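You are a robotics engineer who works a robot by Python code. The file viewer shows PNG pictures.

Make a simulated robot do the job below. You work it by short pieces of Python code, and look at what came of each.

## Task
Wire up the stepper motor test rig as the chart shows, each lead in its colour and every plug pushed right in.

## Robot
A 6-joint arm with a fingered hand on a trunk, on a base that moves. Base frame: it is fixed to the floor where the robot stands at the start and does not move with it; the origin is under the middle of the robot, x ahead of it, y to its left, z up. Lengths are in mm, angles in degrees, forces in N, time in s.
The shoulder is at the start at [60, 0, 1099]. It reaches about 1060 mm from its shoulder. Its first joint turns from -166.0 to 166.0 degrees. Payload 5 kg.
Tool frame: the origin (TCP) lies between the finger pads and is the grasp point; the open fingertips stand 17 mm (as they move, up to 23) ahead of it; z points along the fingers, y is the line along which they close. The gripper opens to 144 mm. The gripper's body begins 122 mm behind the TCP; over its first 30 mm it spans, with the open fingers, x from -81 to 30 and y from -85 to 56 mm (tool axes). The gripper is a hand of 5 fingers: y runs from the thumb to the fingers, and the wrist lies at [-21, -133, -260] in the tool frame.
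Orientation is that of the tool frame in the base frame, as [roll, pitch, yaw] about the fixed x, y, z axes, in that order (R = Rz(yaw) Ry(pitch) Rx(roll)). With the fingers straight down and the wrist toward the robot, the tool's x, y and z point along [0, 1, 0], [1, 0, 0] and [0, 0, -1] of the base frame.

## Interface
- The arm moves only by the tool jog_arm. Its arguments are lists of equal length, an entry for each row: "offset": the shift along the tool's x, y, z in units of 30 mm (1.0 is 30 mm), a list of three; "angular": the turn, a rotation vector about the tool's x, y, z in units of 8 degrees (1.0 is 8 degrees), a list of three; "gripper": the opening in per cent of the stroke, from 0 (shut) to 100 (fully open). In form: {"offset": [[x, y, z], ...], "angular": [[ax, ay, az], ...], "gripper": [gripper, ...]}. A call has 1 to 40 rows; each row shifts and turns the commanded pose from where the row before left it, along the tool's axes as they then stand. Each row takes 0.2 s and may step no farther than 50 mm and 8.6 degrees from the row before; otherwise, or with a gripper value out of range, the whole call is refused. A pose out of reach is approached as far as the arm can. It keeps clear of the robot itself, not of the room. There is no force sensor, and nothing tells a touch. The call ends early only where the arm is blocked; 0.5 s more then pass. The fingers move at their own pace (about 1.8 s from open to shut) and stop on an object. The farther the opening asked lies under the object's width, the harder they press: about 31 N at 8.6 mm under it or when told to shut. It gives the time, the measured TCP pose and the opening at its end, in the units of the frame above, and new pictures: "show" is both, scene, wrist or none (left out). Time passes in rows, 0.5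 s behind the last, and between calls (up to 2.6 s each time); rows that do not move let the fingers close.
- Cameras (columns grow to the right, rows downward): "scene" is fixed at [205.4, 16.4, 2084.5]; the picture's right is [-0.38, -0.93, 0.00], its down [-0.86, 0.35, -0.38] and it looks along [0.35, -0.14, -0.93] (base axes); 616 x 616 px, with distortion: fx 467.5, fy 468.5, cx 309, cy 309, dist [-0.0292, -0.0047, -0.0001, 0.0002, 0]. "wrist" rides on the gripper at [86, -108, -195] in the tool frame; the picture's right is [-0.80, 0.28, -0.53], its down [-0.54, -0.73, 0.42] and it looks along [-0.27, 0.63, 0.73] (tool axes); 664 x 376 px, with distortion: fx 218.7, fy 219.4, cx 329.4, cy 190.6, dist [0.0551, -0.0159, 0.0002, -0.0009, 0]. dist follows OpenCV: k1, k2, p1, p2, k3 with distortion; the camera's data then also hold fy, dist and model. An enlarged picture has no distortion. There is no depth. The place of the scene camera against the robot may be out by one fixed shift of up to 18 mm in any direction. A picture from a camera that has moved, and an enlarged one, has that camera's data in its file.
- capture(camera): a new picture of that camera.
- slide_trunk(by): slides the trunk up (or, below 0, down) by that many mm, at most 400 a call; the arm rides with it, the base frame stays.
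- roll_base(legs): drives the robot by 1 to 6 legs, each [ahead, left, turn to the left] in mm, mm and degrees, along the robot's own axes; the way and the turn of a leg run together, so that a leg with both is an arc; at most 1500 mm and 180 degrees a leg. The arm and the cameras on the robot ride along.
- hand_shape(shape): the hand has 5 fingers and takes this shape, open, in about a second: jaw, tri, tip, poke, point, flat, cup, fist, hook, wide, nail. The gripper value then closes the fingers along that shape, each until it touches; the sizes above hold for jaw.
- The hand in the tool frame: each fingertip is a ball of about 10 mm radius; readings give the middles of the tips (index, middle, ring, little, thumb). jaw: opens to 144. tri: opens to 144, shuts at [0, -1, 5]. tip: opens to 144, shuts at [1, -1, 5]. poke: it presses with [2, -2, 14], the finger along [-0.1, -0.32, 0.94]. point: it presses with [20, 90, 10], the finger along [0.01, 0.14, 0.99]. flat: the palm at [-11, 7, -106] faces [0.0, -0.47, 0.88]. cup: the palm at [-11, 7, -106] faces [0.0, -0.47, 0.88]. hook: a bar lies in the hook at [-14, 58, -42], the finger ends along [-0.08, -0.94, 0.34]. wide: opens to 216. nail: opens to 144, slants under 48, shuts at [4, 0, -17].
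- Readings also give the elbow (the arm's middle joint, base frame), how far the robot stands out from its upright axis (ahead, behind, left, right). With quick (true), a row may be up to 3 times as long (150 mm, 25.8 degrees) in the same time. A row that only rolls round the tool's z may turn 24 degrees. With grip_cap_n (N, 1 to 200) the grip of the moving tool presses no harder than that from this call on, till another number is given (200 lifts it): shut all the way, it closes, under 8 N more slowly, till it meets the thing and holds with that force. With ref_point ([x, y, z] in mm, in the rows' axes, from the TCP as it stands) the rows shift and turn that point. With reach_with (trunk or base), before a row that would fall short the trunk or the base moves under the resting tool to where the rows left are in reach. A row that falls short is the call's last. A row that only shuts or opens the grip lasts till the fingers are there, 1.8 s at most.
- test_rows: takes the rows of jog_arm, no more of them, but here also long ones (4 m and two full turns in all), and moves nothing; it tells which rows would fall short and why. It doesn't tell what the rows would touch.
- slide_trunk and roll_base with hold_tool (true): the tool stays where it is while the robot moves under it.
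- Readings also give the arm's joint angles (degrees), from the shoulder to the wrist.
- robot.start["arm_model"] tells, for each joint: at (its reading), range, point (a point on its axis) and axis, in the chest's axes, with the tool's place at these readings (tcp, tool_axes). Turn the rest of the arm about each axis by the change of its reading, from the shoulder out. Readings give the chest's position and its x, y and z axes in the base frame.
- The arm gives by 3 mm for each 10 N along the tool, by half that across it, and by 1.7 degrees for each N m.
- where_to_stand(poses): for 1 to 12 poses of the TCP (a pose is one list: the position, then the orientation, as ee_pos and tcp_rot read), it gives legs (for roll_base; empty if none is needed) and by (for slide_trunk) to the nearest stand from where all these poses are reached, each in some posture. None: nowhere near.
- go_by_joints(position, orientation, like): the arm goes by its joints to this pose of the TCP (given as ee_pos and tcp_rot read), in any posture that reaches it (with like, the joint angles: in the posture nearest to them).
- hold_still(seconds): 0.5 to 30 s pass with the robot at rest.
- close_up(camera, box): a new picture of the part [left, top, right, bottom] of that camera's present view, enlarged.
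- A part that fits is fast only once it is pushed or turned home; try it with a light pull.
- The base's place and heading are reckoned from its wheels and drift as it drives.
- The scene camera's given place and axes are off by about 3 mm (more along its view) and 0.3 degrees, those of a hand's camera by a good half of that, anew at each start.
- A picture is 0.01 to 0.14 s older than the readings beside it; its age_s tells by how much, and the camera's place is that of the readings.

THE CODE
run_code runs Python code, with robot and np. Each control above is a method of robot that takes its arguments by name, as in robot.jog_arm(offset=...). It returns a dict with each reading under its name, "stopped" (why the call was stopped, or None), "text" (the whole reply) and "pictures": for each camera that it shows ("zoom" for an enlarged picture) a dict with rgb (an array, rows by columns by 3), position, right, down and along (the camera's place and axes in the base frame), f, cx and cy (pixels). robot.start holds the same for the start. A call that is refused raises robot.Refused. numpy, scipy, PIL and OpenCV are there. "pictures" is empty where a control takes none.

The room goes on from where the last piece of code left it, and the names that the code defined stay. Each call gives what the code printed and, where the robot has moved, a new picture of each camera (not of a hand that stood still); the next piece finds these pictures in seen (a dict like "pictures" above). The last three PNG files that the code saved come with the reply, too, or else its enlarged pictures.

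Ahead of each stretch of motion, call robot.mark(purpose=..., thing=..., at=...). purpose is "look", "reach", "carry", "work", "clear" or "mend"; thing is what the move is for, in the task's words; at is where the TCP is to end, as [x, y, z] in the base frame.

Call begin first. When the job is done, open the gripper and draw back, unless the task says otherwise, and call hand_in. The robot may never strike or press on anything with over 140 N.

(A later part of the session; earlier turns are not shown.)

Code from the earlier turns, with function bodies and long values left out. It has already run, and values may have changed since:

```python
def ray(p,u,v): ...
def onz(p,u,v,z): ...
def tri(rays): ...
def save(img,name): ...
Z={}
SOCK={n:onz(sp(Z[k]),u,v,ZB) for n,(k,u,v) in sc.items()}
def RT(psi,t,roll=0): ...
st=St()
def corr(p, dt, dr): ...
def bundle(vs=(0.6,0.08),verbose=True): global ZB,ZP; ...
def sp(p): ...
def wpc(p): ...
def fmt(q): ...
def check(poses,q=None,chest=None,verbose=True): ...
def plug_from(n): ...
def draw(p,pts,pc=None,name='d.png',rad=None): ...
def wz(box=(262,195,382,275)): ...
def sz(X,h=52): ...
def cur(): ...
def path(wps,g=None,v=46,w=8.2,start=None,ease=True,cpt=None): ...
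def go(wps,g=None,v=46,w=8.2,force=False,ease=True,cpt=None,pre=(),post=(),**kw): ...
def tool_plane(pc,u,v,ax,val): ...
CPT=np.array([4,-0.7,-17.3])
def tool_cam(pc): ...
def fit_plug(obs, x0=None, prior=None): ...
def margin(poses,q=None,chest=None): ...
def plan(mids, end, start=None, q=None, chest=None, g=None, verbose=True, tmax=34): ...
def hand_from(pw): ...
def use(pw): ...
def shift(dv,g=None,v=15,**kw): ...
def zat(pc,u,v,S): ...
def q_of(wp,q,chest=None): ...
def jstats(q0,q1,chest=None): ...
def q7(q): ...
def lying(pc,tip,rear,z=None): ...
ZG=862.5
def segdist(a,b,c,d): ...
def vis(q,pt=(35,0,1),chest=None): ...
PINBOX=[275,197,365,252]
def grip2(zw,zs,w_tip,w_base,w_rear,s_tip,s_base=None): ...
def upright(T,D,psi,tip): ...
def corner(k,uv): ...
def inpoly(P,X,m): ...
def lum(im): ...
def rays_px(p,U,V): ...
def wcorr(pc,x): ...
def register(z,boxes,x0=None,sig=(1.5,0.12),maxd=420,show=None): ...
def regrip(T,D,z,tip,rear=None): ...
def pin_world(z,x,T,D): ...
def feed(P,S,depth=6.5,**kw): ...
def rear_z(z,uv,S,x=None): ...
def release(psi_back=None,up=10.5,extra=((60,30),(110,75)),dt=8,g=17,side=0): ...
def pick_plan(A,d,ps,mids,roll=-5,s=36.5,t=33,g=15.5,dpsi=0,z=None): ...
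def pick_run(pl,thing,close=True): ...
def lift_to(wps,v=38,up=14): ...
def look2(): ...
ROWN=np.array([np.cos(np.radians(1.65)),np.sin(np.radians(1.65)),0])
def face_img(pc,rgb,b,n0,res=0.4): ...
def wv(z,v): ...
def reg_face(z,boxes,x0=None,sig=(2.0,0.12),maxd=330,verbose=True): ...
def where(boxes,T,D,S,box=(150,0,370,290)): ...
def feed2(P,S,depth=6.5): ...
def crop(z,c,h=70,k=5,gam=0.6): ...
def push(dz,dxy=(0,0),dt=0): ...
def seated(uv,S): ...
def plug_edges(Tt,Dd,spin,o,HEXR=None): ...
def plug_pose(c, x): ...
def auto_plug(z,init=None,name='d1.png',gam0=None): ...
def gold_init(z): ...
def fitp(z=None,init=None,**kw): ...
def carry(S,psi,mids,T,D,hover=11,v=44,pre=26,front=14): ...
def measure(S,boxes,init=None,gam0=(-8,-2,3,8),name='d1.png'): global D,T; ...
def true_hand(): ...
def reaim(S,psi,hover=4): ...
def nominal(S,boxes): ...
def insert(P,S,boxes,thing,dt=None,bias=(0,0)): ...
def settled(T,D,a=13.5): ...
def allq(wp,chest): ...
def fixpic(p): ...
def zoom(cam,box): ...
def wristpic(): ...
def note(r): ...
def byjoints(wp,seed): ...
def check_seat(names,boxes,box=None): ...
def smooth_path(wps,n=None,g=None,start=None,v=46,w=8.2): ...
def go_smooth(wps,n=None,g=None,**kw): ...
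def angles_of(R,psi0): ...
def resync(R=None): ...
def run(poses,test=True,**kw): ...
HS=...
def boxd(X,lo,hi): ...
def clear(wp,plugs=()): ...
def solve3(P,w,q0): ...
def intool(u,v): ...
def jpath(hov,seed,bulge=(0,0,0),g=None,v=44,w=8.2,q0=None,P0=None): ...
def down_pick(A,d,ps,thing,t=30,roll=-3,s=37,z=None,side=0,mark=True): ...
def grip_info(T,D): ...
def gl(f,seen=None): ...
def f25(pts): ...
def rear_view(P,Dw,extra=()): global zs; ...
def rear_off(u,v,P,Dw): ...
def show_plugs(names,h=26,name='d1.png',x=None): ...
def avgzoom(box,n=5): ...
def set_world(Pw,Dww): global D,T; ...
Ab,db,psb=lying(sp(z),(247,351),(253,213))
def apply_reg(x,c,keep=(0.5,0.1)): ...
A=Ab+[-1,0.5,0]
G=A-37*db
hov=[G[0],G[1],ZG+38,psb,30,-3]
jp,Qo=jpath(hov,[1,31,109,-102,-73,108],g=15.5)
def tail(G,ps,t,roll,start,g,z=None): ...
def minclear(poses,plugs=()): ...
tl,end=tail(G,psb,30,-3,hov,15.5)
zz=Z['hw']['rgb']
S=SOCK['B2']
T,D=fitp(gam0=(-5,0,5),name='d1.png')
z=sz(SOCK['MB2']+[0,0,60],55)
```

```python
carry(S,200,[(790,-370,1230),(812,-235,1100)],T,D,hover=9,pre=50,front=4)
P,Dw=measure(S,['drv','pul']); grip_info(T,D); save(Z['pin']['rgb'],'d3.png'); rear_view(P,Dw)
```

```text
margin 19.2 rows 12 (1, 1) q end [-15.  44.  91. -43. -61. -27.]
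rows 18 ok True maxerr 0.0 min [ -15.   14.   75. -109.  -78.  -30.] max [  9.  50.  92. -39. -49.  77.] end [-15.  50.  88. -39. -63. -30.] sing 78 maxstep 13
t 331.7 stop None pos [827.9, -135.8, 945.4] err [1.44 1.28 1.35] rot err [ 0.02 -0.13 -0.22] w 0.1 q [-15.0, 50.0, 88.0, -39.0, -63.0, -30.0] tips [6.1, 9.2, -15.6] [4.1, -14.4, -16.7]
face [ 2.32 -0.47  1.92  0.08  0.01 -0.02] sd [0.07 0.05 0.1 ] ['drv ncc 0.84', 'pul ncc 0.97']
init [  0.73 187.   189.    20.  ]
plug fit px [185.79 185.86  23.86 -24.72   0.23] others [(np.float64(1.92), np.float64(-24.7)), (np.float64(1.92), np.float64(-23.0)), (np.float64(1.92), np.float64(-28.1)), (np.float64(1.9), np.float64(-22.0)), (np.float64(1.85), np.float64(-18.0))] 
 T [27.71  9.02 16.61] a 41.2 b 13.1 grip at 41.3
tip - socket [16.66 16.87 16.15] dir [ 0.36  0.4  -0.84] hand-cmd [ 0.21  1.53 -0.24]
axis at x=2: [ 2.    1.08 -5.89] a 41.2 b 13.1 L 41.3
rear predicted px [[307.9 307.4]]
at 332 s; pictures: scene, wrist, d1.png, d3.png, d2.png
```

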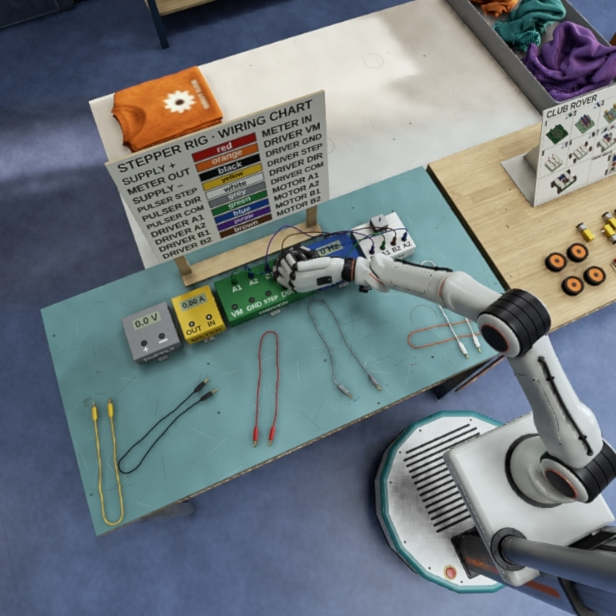

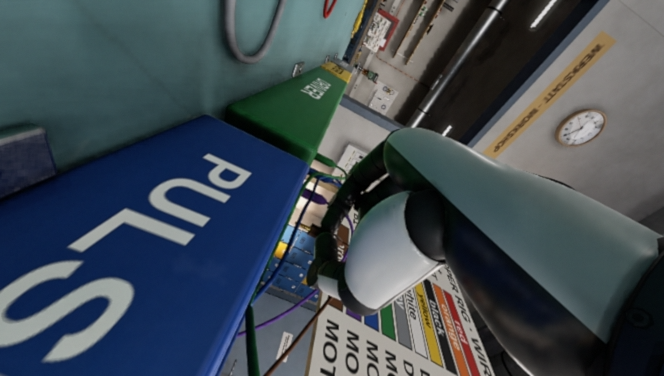

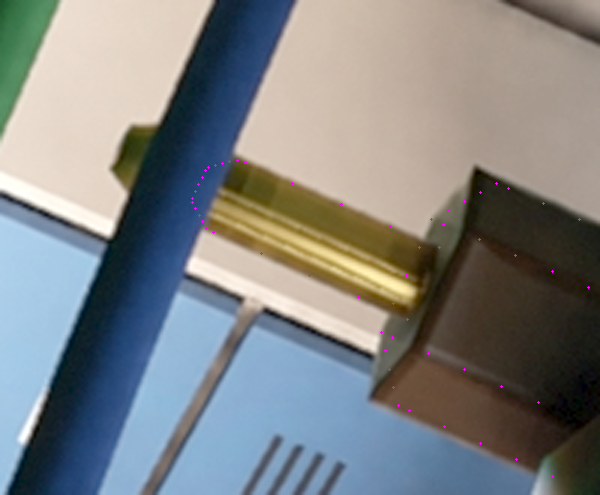

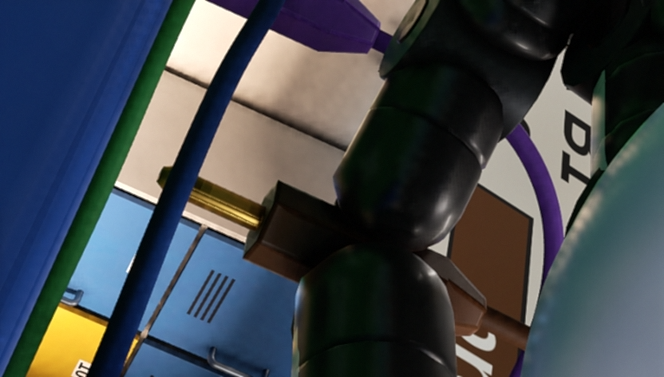

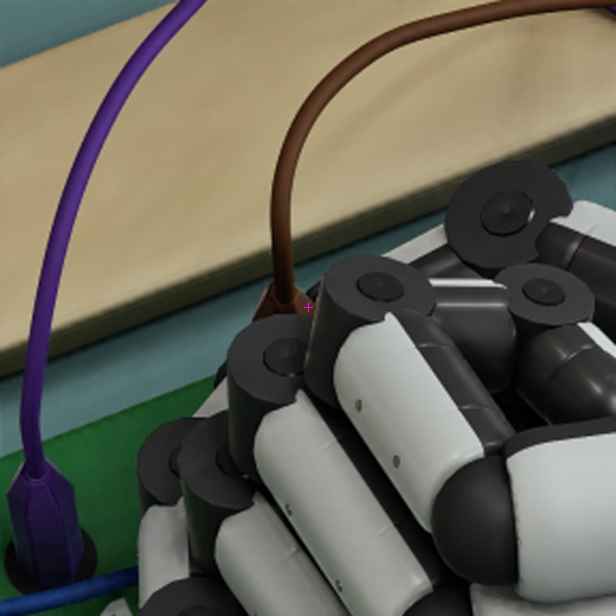

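```python
def f3(pts): return [(120+u/3,125+v/3) for u,v in pts]
T,D=auto_plug(Z['pin'],init=(159,175,23.5),gam0=(3,6,9),mask=[(f3([(280,-50),(190,160),(110,340),(40,520)]),32)]); grip_info(T,D)
P,Dw=pin_world(Z['pin'],st.xf,T,D); print(P-S,Dw); rear_off(284,296,P,Dw)
c=cur(); c[2]-=27; print(clear(c,('B1',)))
X=c[:3]+RT(*c[3:])@(HS[21,:3]-CPT); print('camera',X,X@ROWN)
```

```text
plug fit px [159.54 174.09  23.94   8.37  -5.76] others [(np.float64(2.61), np.float64(8.4)), (np.float64(2.61), np.float64(8.4)), (np.float64(2.61), np.float64(8.4)), (np.float64(2.61), np.float64(8.4)), (np.float64(2.61), np.float64(8.3))] 
 T [36.98 -1.4  -1.42] a 10.5 b -2.3 grip at 35.3
axis at x=2: [ 2.    0.03 -7.88] a 10.5 b -2.3 L 35.3
[ 1.76  0.58 10.45] [-0.02 -0.02 -1.  ]
rear seen - fit [-2.57 -1.88  0.  ]
{'drv': (5, 5), 'pul': (3, 9), 'table': (2, 21), 'B1': (12, 1)}
camera [ 664.56 -331.68  869.1 ] 654.730874690825
at 332 s; pictures: d1.png
```

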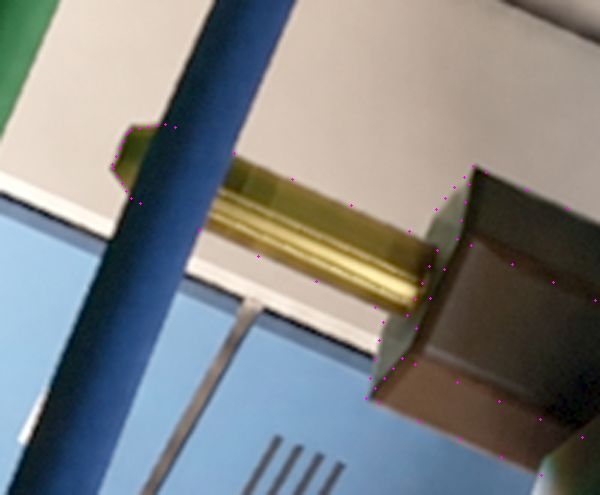

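```python
P=set_world(P+[-1.7,-1.5,0],Dw); print(P-S)
ok=insert(P,S,['drv','pul'],'brown lead'); print(ok)
zz=Z['pin']['rgb']; save((255*(zz/255.)**0.6).astype(np.uint8),'d1.png')
```

```text
[ 0.06 -0.92 10.45]
t 333.5 stop None pos [826.1, -136.4, 929.4] err [-0.3  -0.24  2.3 ] rot err [ 0.02 -0.13 -0.12] w 0.1 q [-15.0, 52.0, 88.0, -38.0, -64.0, -32.0] tips [5.5, 9.2, -14.9] [4.1, -14.4, -16.7]
nominal tip [-1.15 -1.93 -5.76] hand-cmd [ 1.22 -0.57  1.63]
t 335.2 stop None pos [827.2, -133.9, 916.1] err [ 0.28  1.26 12.67] rot err [ 0.19 -0.56  0.2 ] w 0.1 q [-15.0, 53.0, 85.0, -43.0, -60.0, -27.0] tips [4.9, 9.6, -15.2] [0.8, -12.9, -17.4]
nominal tip [ -2.34  -1.07 -18.93] hand-cmd [ 2.09  0.14 11.53]
rear px if home [506. 318.] 1 mm short [512. 321.] cam z 883
True
at 335 s; pictures: scene, wrist, d1.png
```

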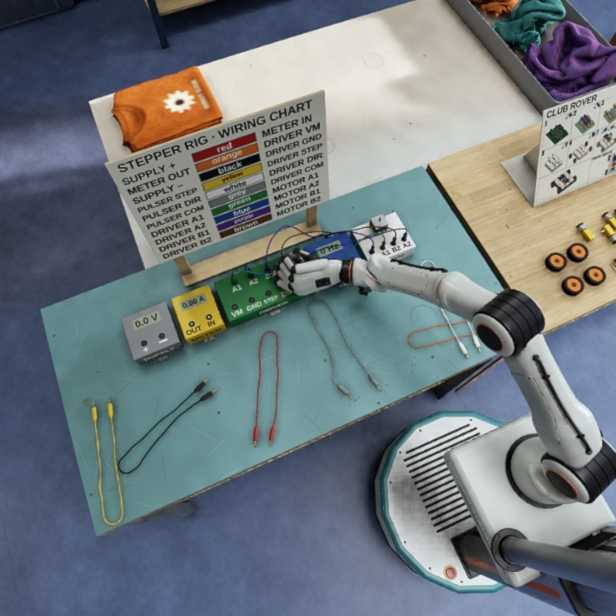

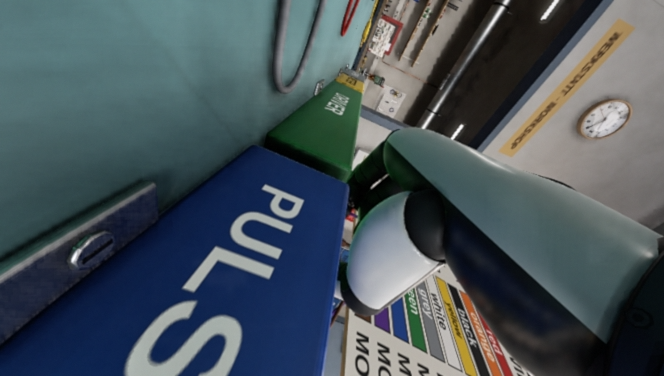

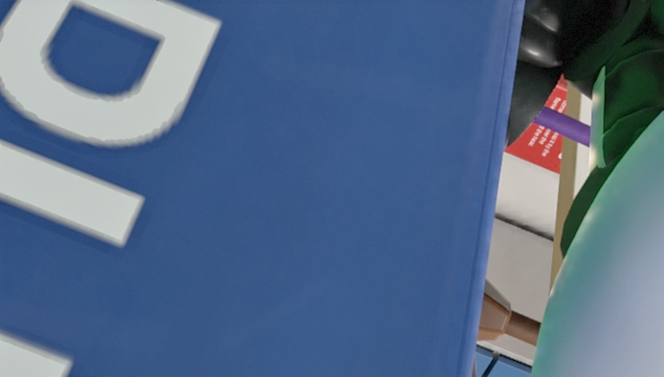

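```python
robot.mark(purpose='clear',thing='brown lead',at=[float(v) for v in st.p+[-100,-38,85]])
release(up=11); check_seat(['B2'],['drv','pul'])
z2=sz(SOCK['PCOM']+[30,0,0],70); save(z2['rgb'],'d3.png')
zw=sz(np.array([430,-600,852]),62); save(zw['rgb'],'d2.png')
```

```text
t 338.5 stop None pos [725.9, -173.0, 988.3] err [2.48 0.34 1.84] rot err [ 0.07 -0.19 -0.04] w 26.8 q [-14.0, 29.0, 108.0, -54.0, -54.0, -19.0] tips [3.1, 23.8, -15.6] [3.2, -24.4, -17.5]
at 339 s; pictures: scene, wrist, d1.png, d3.png, d2.png
```

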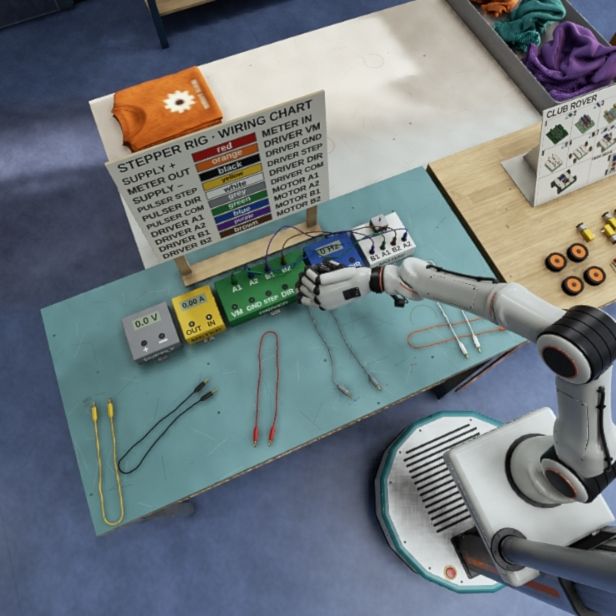

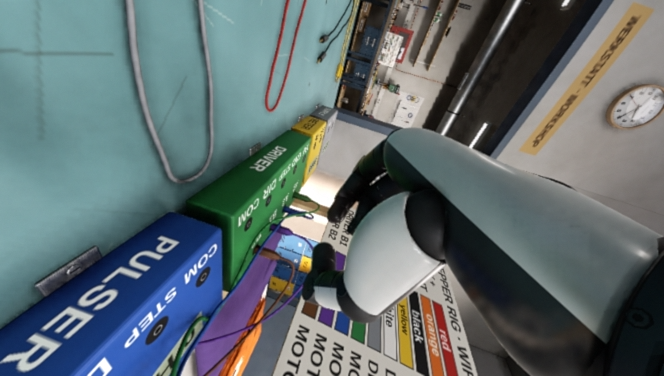

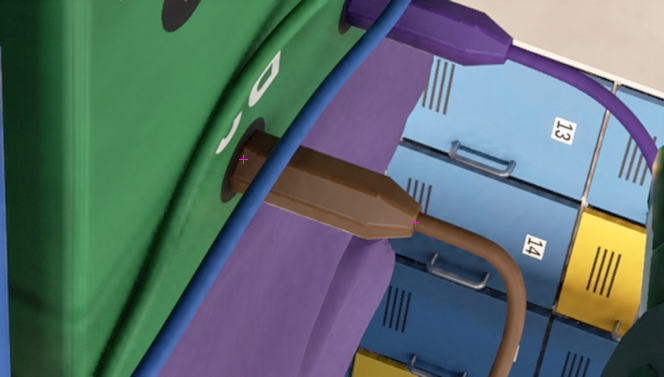

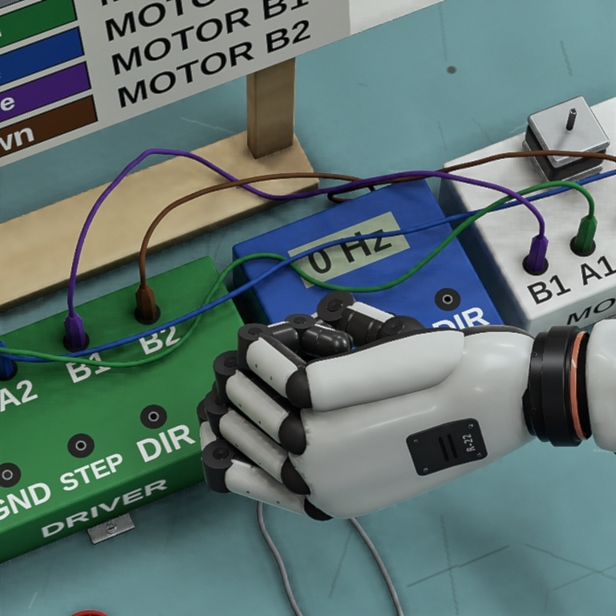

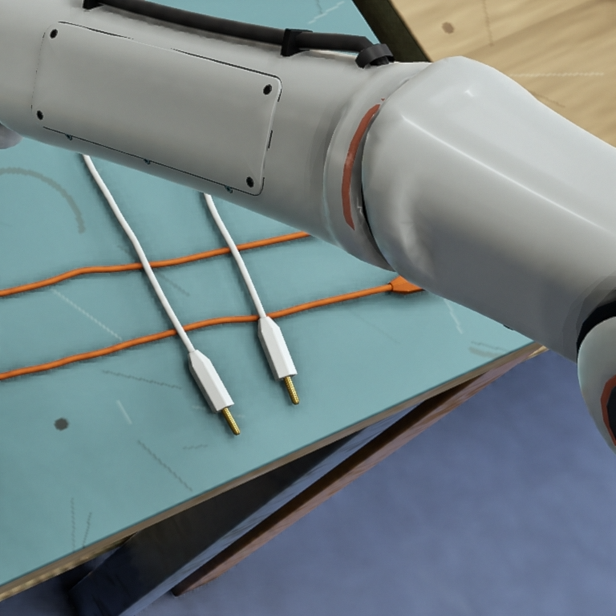

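```python
A,d,ps=lying(sp(zw),(297,404),(263,317)); A=A+[-1,0.5,0]
pl=pick_plan(A,d,ps,[(560,-400,1000)],roll=-5.5,t=30,s=36); assert pl; print(minclear(pl[0][:-6],('PDIR','MB1','MA1','MB2','MA2')))
pick_run(pl,'white lead'); zz=Z['hw']['rgb']; save((255*(zz/255.)**0.7).astype(np.uint8),'d2.png')
```

```text
tip [ 380.2  -564.53  854.5 ] psi 171.0 len 53.0
margin 17.8 rows 14 (1, 1) q end [  25.   33.  107. -117. -100.   97.]
rows 19 ok True maxerr 0.0 min [ -13.   11.  106. -119. -100.  -13.] max [ 25.  38. 115. -59. -49.  97.] end [  25.   38.  106. -119.  -96.   93.] sing 82 maxstep 14
{}
t 344.4 stop None pos [411.4, -551.9, 846.9] err [2.41 0.43 1.24] rot err [ 0.04 -0.05  0.08] w 2.1 q [25.0, 37.0, 106.0, -118.0, -96.0, 93.0] tips [5.6, 9.6, -16.1] [4.2, -14.5, -17.4]
at 344 s; pictures: scene, wrist, d2.png
```

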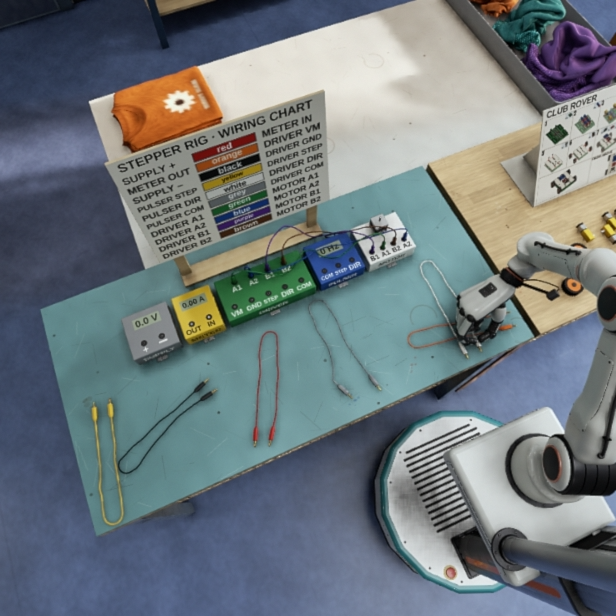

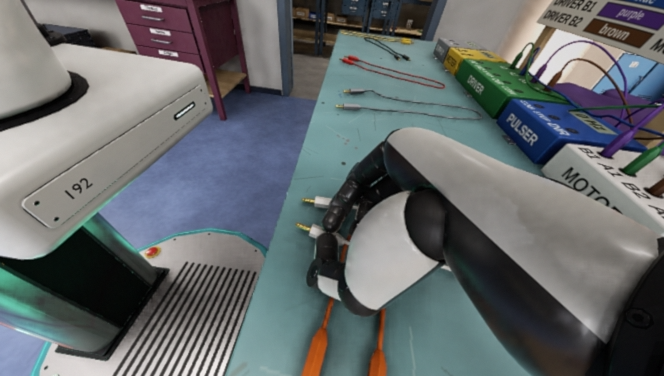

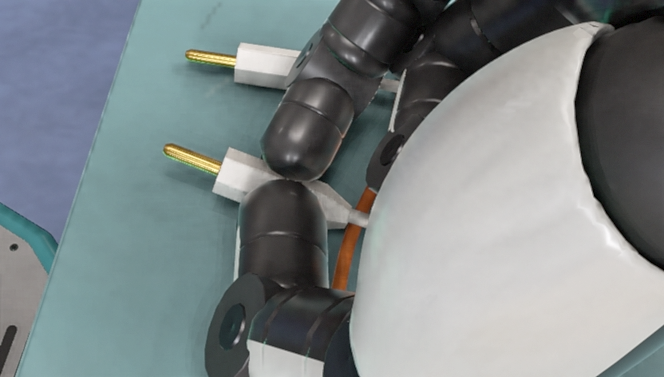

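```python
S=SOCK['PDIR']; robot.mark(purpose='carry',thing='white lead',at=[float(v) for v in S+[0,0,45]])
c=cur(); lift_to([[c[0]+3,c[1]+3,c[2]+50,c[3],25,-4]],v=24)
Z['pin']=zoom('wrist',PINBOX); T,D=fitp(gam0=(-5,0,5),name='d1.png'); grip_info(T,D)
for P_ in ((410,-530,1440),(375,-375,1435)):
  for ps,t_ in ((170,10),(170,0),(170,-15),(170,-30),(185,-15),(150,-15)):
    q=q_of(list(P_)+[ps,t_,0],np.array([20,-5,60,-110,-120,110.])); print(P_,ps,t_,None if q is None else q.round())
```

```text
rows 4 ok True maxerr 0.0 min [  25.   28.  107. -118.  -97.   93.] max [  25.   37.  110. -118.  -96.   94.] end [  25.   28.  110. -118.  -96.   94.] sing 124 maxstep 4
t 346.4 stop None pos [413.9, -552.4, 895.0] err [ 0.49 -2.44 -0.22] rot err [-0.    0.07 -0.09] w 2.1 q [25.0, 28.0, 110.0, -118.0, -96.0, 94.0] tips [4.3, 9.8, -15.3] [4.2, -14.5, -17.4]
init [  0.82 166.   187.    18.  ]
plug fit px [166.09 183.74  21.84   0.69   1.05] others [(np.float64(1.96), np.float64(0.7)), (np.float64(1.96), np.float64(0.7)), (np.float64(1.96), np.float64(0.7)), (np.float64(1.96), np.float64(0.7)), (np.float64(1.96), np.float64(0.7))] 
 T [34.42  0.02  2.67] a 18.5 b -0.4 grip at 35.2
axis at x=2: [ 2.    0.25 -8.2 ] a 18.5 b -0.4 L 35.2
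(410, -530, 1440) 170 10 None
(410, -530, 1440) 170 0 [  23.   -1.   62.  -54. -174.  183.]
(410, -530, 1440) 170 -15 [  25.  -11.   73.  -84. -140.  142.]
(410, -530, 1440) 170 -30 [  29.  -21.   84.  -93. -122.  118.]
(410, -530, 1440) 185 -15 [  24.   -5.   67.  -63. -162.  150.]
(410, -530, 1440) 150 -15 [  23.  -18.   79. -103. -121.  145.]
(375, -375, 1435) 170 10 [  -0.   -6.   70.  -80. -146.  180.]
(375, -375, 1435) 170 0 [  -2.  -11.   74.  -94. -133.  165.]
(375, -375, 1435) 170 -15 [  -5.  -21.   82. -110. -115.  147.]
(375, -375, 1435) 170 -30 [ -10.  -30.   91. -125.  -96.  133.]
(375, -375, 1435) 185 -15 [  -2.  -16.   78.  -96. -127.  141.]
(375, -375, 1435) 150 -15 [ -13.  -25.   85. -131. -102.  164.]
at 347 s; pictures: scene, wrist, d1.png
```

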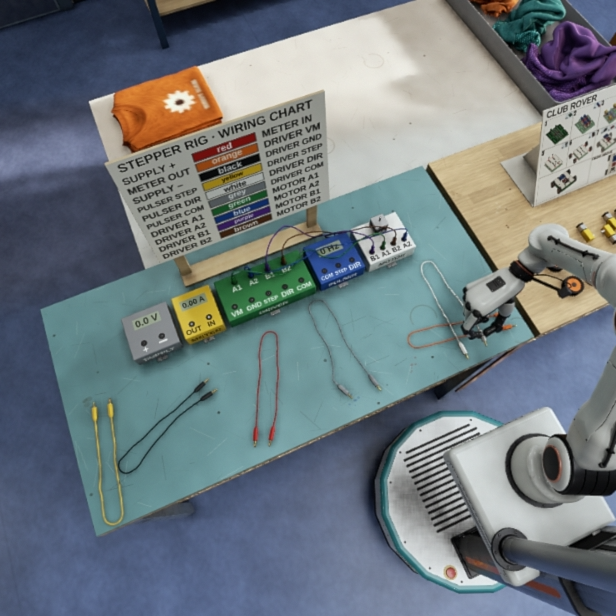

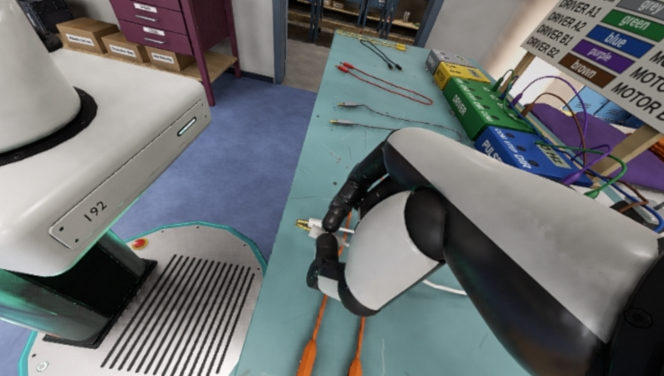

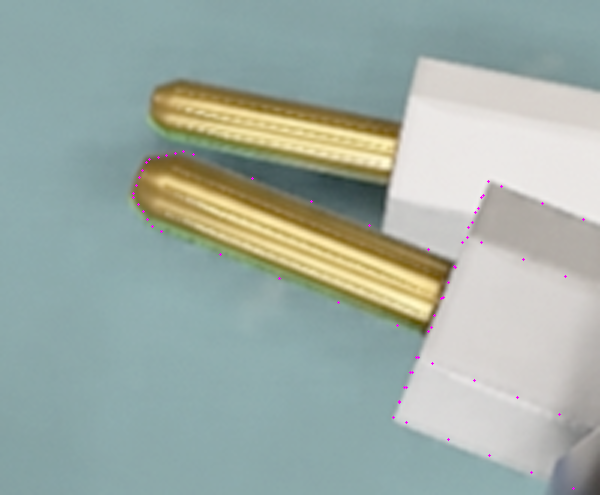

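```python
W1=[(410,-550,1100,172,10,0),(400,-535,1300,174,-10,0),(395,-528,1425,176,-20,0)]
pa,e1=path(W1,v=44); pb,e2=smooth_path([(388,-470,1436,184,-18,0),(378,-390,1425,196,-15,0)],n=9,start=e1)
poses=pa+pb; ok,Q=check(poses); assert ok
run(poses); st.psi,st.t,st.roll=e2[3:]
z=sz(np.array([430,-385,900]),70); save(z['rgb'],'d2.png')
```

```text
rows 22 ok True maxerr 0.0 min [   1.  -17.   76. -118. -141.   95.] max [ 27.  24. 114. -82. -97. 138.] end [   1.  -12.   77.  -84. -139.  138.] sing 72 maxstep 7
t 351.4 stop None pos [383.8, -373.5, 1408.9] err [-0.28 -0.59 -0.42] rot err [ 0.15 -0.17 -0.01] w 0.5 q [2.0, -12.0, 77.0, -84.0, -139.0, 138.0] tips [8.6, 8.6, -15.3] [4.5, -13.8, -17.2]
at 352 s; pictures: scene, wrist, d2.png
```

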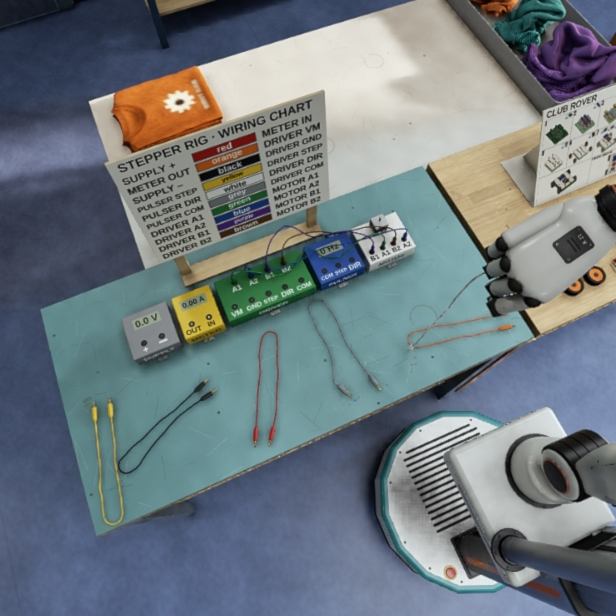

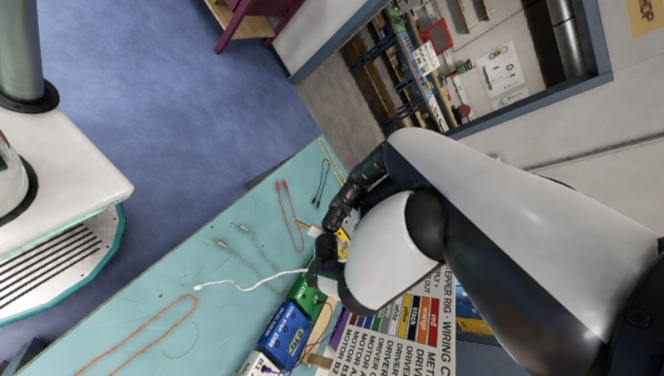

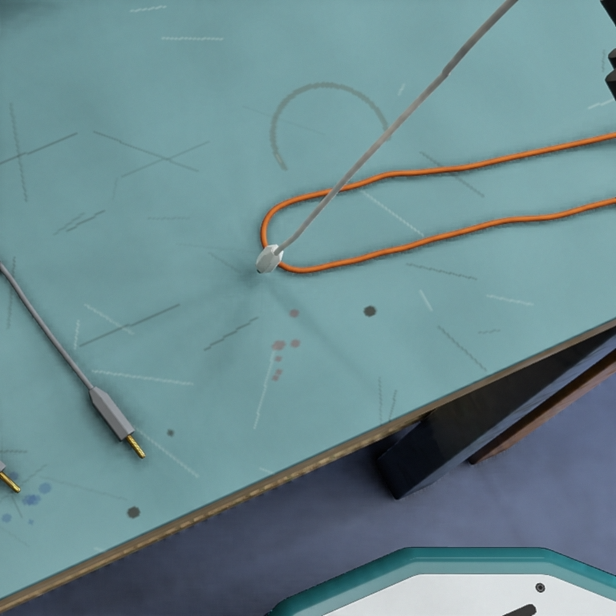

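```python
for px in ((262,235),(143,457),(93,390),(0,262)): print(px,onz(sp(z),*px,853).round())
z=sz(np.array([430,-385,900]),70); save(z['rgb'],'d2.png'); Z['a']=wz((163,267,233,307)); save(Z['a']['rgb'],'d1.png')
```

```text
(262, 235) [ 491. -397.  853.]
(143, 457) [ 391. -265.  853.]
(93, 390) [ 440. -255.  853.]
(0, 262) [ 538. -235.  853.]
at 355 s; pictures: d2.png, d1.png
```

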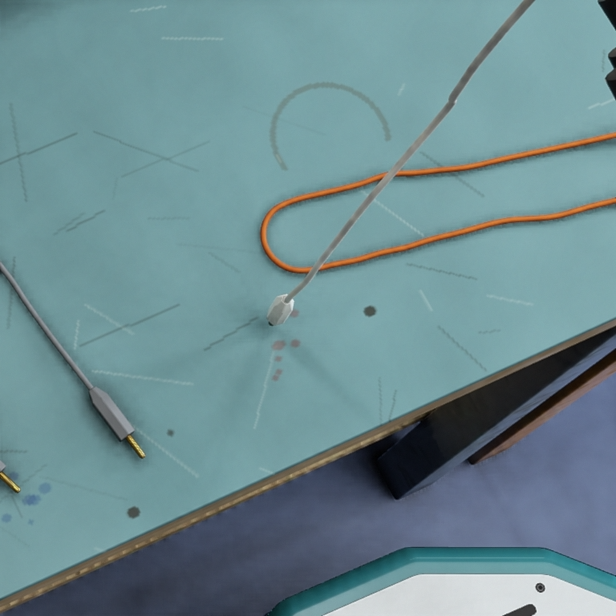

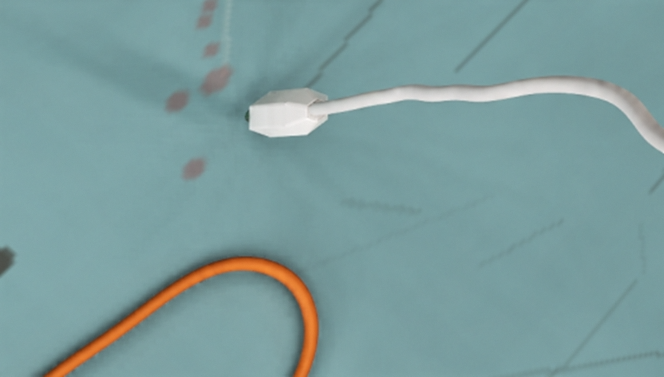

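```python
Xr,er=tri([ray(sp(z),288,298),ray(wpc(Z['a']),315,109)]); print(Xr,er,cur())
Z['pin']=zoom('wrist',PINBOX); T,D=fitp(gam0=(-5,0,5),name='d1.png'); grip_info(T,D); Ts,Ds=settled(T,D,12.5)
for ps in (168,172,176,180,185):
    e=upright(Ts,Ds,ps,S+[0,0,-18]); print(ps,e.round(1),clear(e,('MB1','MA1','MB2','MA2')),allq(e,st.chest))
```

```text
[ 438.06 -377.07  902.44] [np.float64(0.0507568354670042), np.float64(0.05075683546694265)] [ 378. -390. 1425.  196.  -15.    0.]
init [  0.81 164.   165.    26.  ]
plug fit px [160.74 165.79  26.26   6.34   1.07] others [(np.float64(1.93), np.float64(6.3)), (np.float64(1.93), np.float64(6.4)), (np.float64(1.93), np.float64(6.3)), (np.float64(1.93), np.float64(6.4)), (np.float64(1.93), np.float64(6.4))] 
 T [37.2   0.15 -0.87] a 11.1 b 0.6 grip at 35.8
axis at x=2: [ 2.   -0.21 -7.79] a 11.1 b 0.6 L 35.8
168 [ 748.  -340.3  917.1  168.   -77.5    0. ] {'pul': (6, 1), 'mot': (7, 5), 'table': (8, 21), 'MB1': (15, 5)} [119,4,-67,-58] [119,147,67,85]
172 [ 748.  -340.9  917.1  172.   -77.5    0. ] {'pul': (6, 1), 'mot': (7, 5), 'table': (8, 21), 'MB1': (11, 5)} [119,-4,-68,-55] [119,139,68,88]
176 [ 748.  -341.5  917.1  176.   -77.5    0. ] {'pul': (6, 1), 'mot': (7, 5), 'table': (8, 21), 'MB1': (7, 5)} [118,-11,-69,-52] [118,131,69,90]
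180 [ 748.  -342.2  917.1  180.   -77.5    0. ] {'pul': (6, 1), 'mot': (7, 5), 'table': (8, 21), 'MB1': (3, 5)} [117,-18,-70,-48] [117,124,70,93]
185 [ 748.1 -342.9  917.1  185.   -77.5    0. ] {'pul': (6, 1), 'mot': (7, 5), 'table': (8, 21), 'MB1': (-1, 5), 'MA1': (29, 5)} [115,-26,-72,-44] [115,114,72,96]
at 355 s; pictures: d1.png
```

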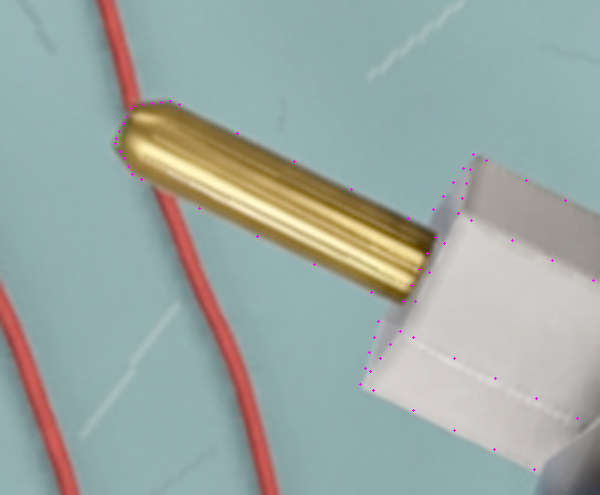

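```python
carry(S,170,[(445,-378,1368,196,-22,0),(540,-368,1275,194,-36,0),(625,-425,1165,190,-52,0),(700,-405,1060,182,-68,0)],Ts,Ds,hover=9,pre=40,front=8,v=38)
P,Dw=measure(S,['pul','mot']); grip_info(T,D); save(Z['pin']['rgb'],'d3.png'); rear_view(P,Dw)
```

```text
margin 11.2 rows 15 (1, 1) q end [-12.  27. 123.  -4. -60. -56.]
rows 22 ok True maxerr 0.0 min [ -12.  -12.   78. -108. -134.  -56.] max [  9.  33. 124.  -2. -54. 131.] end [-12.  33. 120.  -2. -64. -56.] sing 82 maxstep 18
t 360.3 stop None pos [762.1, -326.2, 942.9] err [-1.55  1.11 -1.41] rot err [-0.18 -0.27 -0.02] w 0.5 q [-12.0, 33.0, 120.0, -1.0, -65.0, -57.0] tips [5.1, 9.1, -16.0] [4.3, -14.1, -17.8]
face [ 0.37 -0.56 -0.14  0.06  0.12 -0.02] sd [0.12 0.2  0.13] ['pul ncc 0.99', 'mot ncc 0.83']
init [  0.99 163.   169.    24.  ]
plug fit px [161.66 166.91  25.69   6.6    0.43] others [(np.float64(2.26), np.float64(6.6)), (np.float64(2.26), np.float64(6.6)), (np.float64(2.26), np.float64(6.6)), (np.float64(2.26), np.float64(6.6)), (np.float64(2.26), np.float64(6.6))] 
 T [37.04  0.01 -0.98] a 11.2 b -0.0 grip at 35.6
tip - socket [-0.24 -0.84  8.71] dir [-0.02  0.   -1.  ] hand-cmd [-0.59 -0.    0.46]
axis at x=2: [ 2.    0.02 -7.92] a 11.2 b -0.0 L 35.6
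rear predicted px [[305.9 307.6]]
at 360 s; pictures: scene, wrist, d1.png, d3.png, d2.png
```

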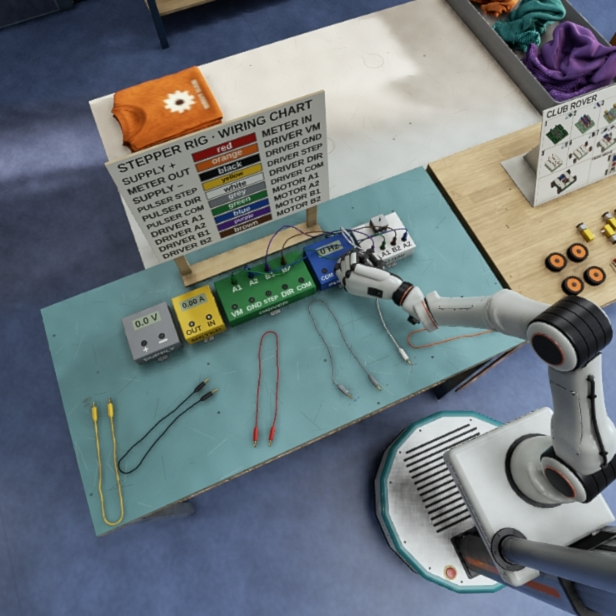

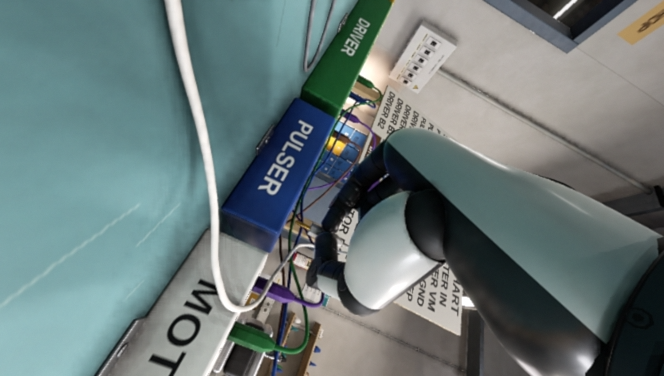

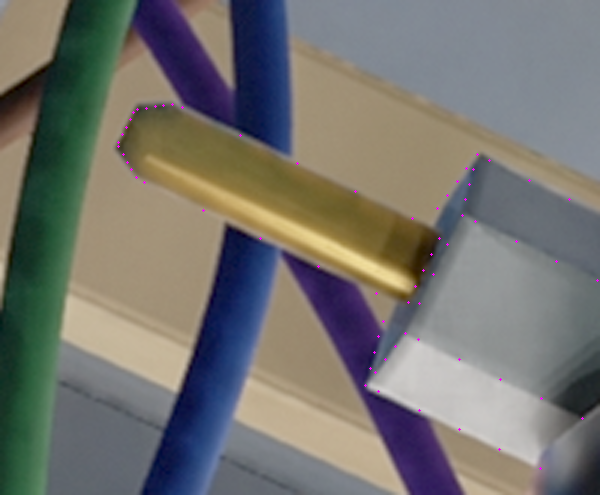

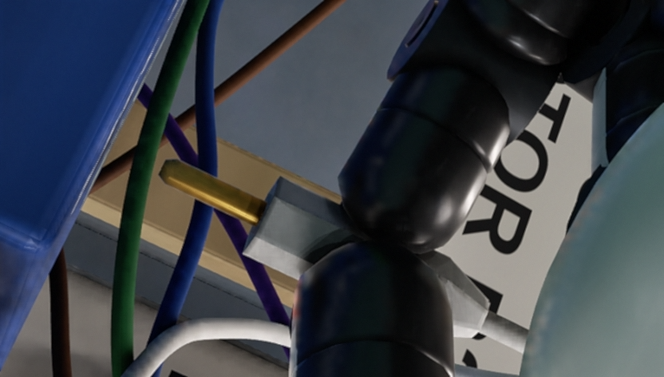

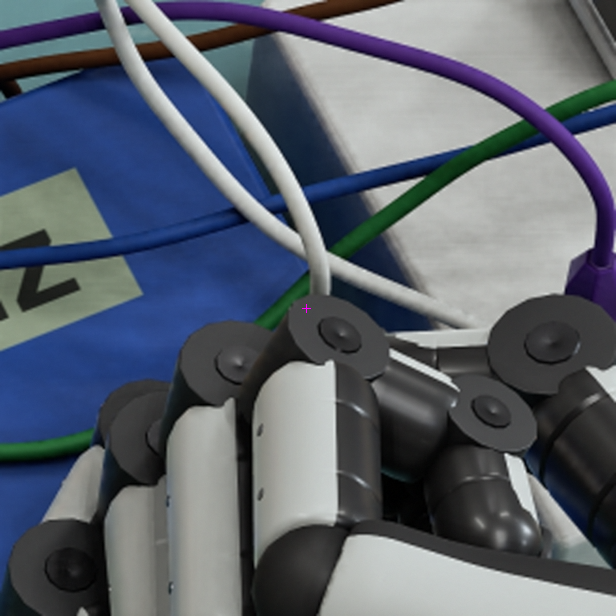

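```python
def viewdir():
    v=S-wpc(Z['pin'])['position']; v[2]=0; return v/np.linalg.norm(v)
P=set_world(P-1.0*viewdir(),Dw); print(P-S,viewdir())
ok=insert(P,S,['pul','mot'],'white lead'); print(ok)
zz=Z['pin']['rgb']; save((255*(zz/255.)**0.6).astype(np.uint8),'d1.png')
```

```text
[-1.19 -1.15  8.71] [0.95 0.31 0.  ]
t 361.8 stop None pos [763.6, -325.2, 931.4] err [-1.24  0.95  2.3 ] rot err [-0.07 -0.29 -0.03] w 0.5 q [-12.0, 36.0, 120.0, -0.0, -66.0, -57.0] tips [6.2, 8.4, -15.4] [4.3, -14.1, -17.8]
nominal tip [ 0.52 -0.15 -4.3 ] hand-cmd [-0.63 -0.38  1.89]
t 363.8 stop None pos [765.8, -325.5, 913.2] err [1.25 0.56 9.05] rot err [-0.08 -0.29  0.07] w 0.0 q [-12.0, 36.0, 118.0, -4.0, -62.0, -54.0] tips [5.5, 9.5, -14.7] [-0.3, -12.7, -18.6]
nominal tip [ -1.37   0.36 -20.59] hand-cmd [0.98 0.52 9.1 ]
rear px if home [514. 323.] 1 mm short [520. 326.] cam z 886
True
at 364 s; pictures: scene, wrist, d1.png
```

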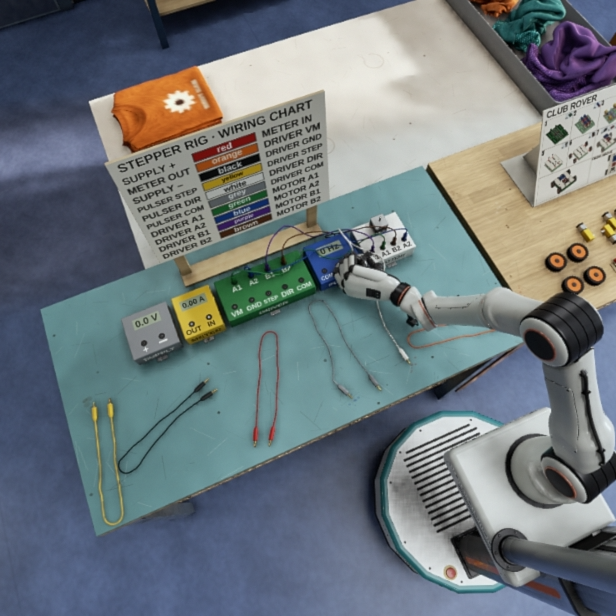

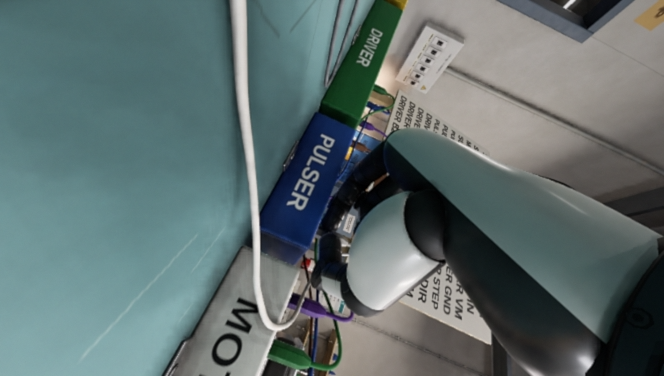

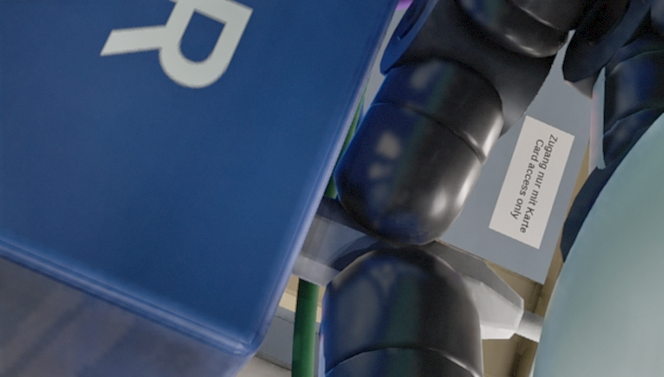

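```python
robot.mark(purpose='clear',thing='white lead',at=[float(v) for v in st.p+[-108,19,85]])
release(up=9.5); check_seat(['PDIR'],['pul','mot'])
z2=sz(SOCK['PDIR']+[-60,0,0],70); save(z2['rgb'],'d3.png')
zw=sz(np.array([430,-600,852]),62); save(zw['rgb'],'d2.png')
```

```text
t 366.6 stop None pos [654.5, -307.6, 986.7] err [-1.33 -0.23  1.  ] rot err [-0.21 -0.27 -0.1 ] w 24.9 q [-17.0, 11.0, 136.0, -7.0, -45.0, -53.0] tips [4.6, 23.3, -15.3] [3.3, -23.1, -17.7]
at 367 s; pictures: scene, wrist, d1.png, d3.png, d2.png
```

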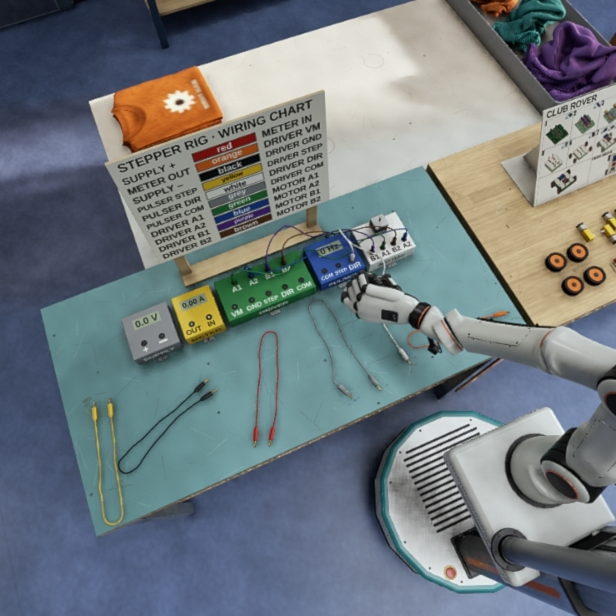

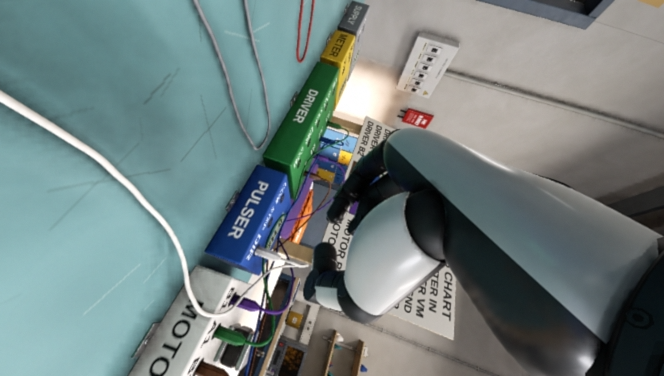

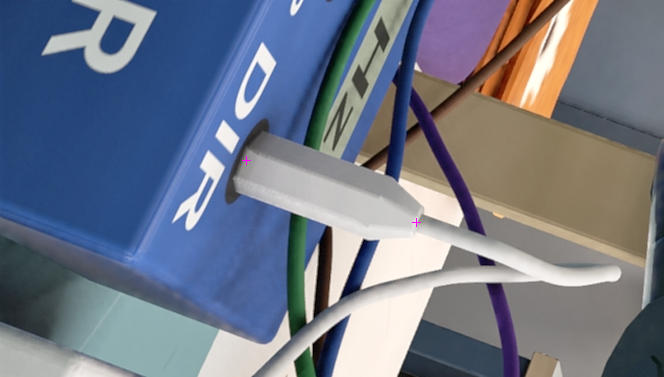

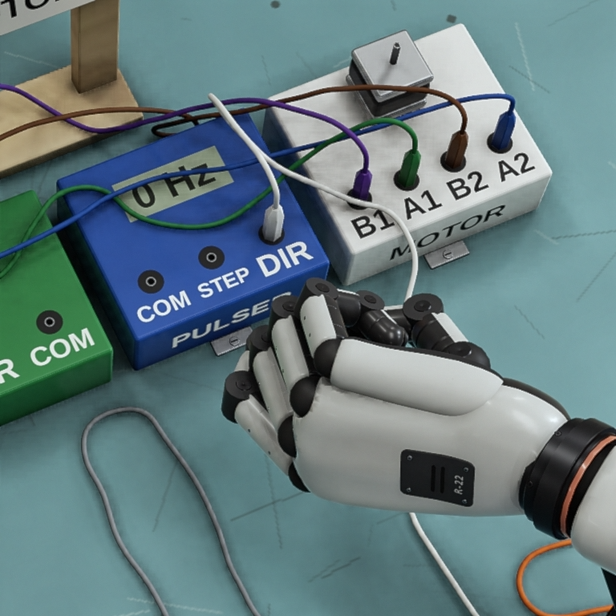

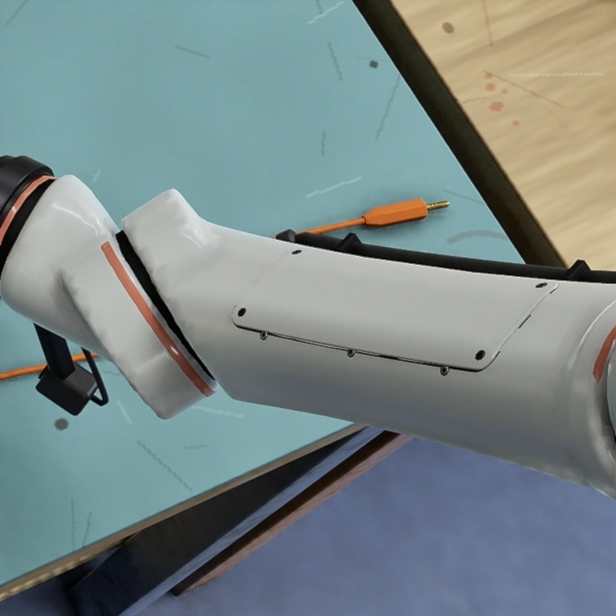

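```python
A,d,ps=lying(sp(zw),(449,204),(364,221)); A=A+[-1,0.5,0]
for t_,dp in ((26,-3),(24,-4),(22,-5)):
    print(t_,dp,allq([*(A-37*d)[:2],862.5,ps+dp,t_,-5],st.chest),allq([*(A-37*d)[:2],900,ps+dp,t_,-5],st.chest))
pl=pick_plan(A,d,ps,[(570,-480,1000)],roll=-5,t=24,s=37,dpsi=-4); print(pl is not None)
if pl: print(minclear(pl[0][:-6],('PDIR','MB1','MA1','MB2','MA2')))
```

```text
tip [ 452.2  -707.87  854.5 ] psi 259.5 len 52.1
26 -3 [95,-160,-109,57] [95,-50,109,167] [95,-158,-113,58] [95,-52,113,164]
24 -4 [95,-159,-108,55] [95,-48,108,166] [95,-156,-113,57] [95,-51,113,163]
22 -5 [94,-157,-108,54] [94,-47,108,165] [95,-155,-113,56] [95,-49,113,161]
margin 7.8 rows 18 (0.7, 1.4) q end [   7.   38.   95. -156. -114.   57.]
rows 23 ok True maxerr 0.0 min [ -12.    9.   89. -159. -121.  -43.] max [ 18.  42. 136. -21. -46.  57.] end [   7.   42.   95. -159. -108.   55.] sing 74 maxstep 23
True
{}
at 367 s; pictures: none, as the robot has not moved
```

```python
pick_run(pl,'orange lead'); zz=Z['hw']['rgb']; save((255*(zz/255.)**0.7).astype(np.uint8),'d2.png')
```

```text
t 373.2 stop None pos [454.0, -659.0, 847.3] err [-0.4   0.31  2.1 ] rot err [0.24 0.16 0.09] w 2.6 q [7.0, 42.0, 94.0, -158.0, -109.0, 56.0] tips [4.8, 9.9, -16.2] [2.8, -13.8, -17.8]
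at 373 s; pictures: scene, wrist, d2.png
```

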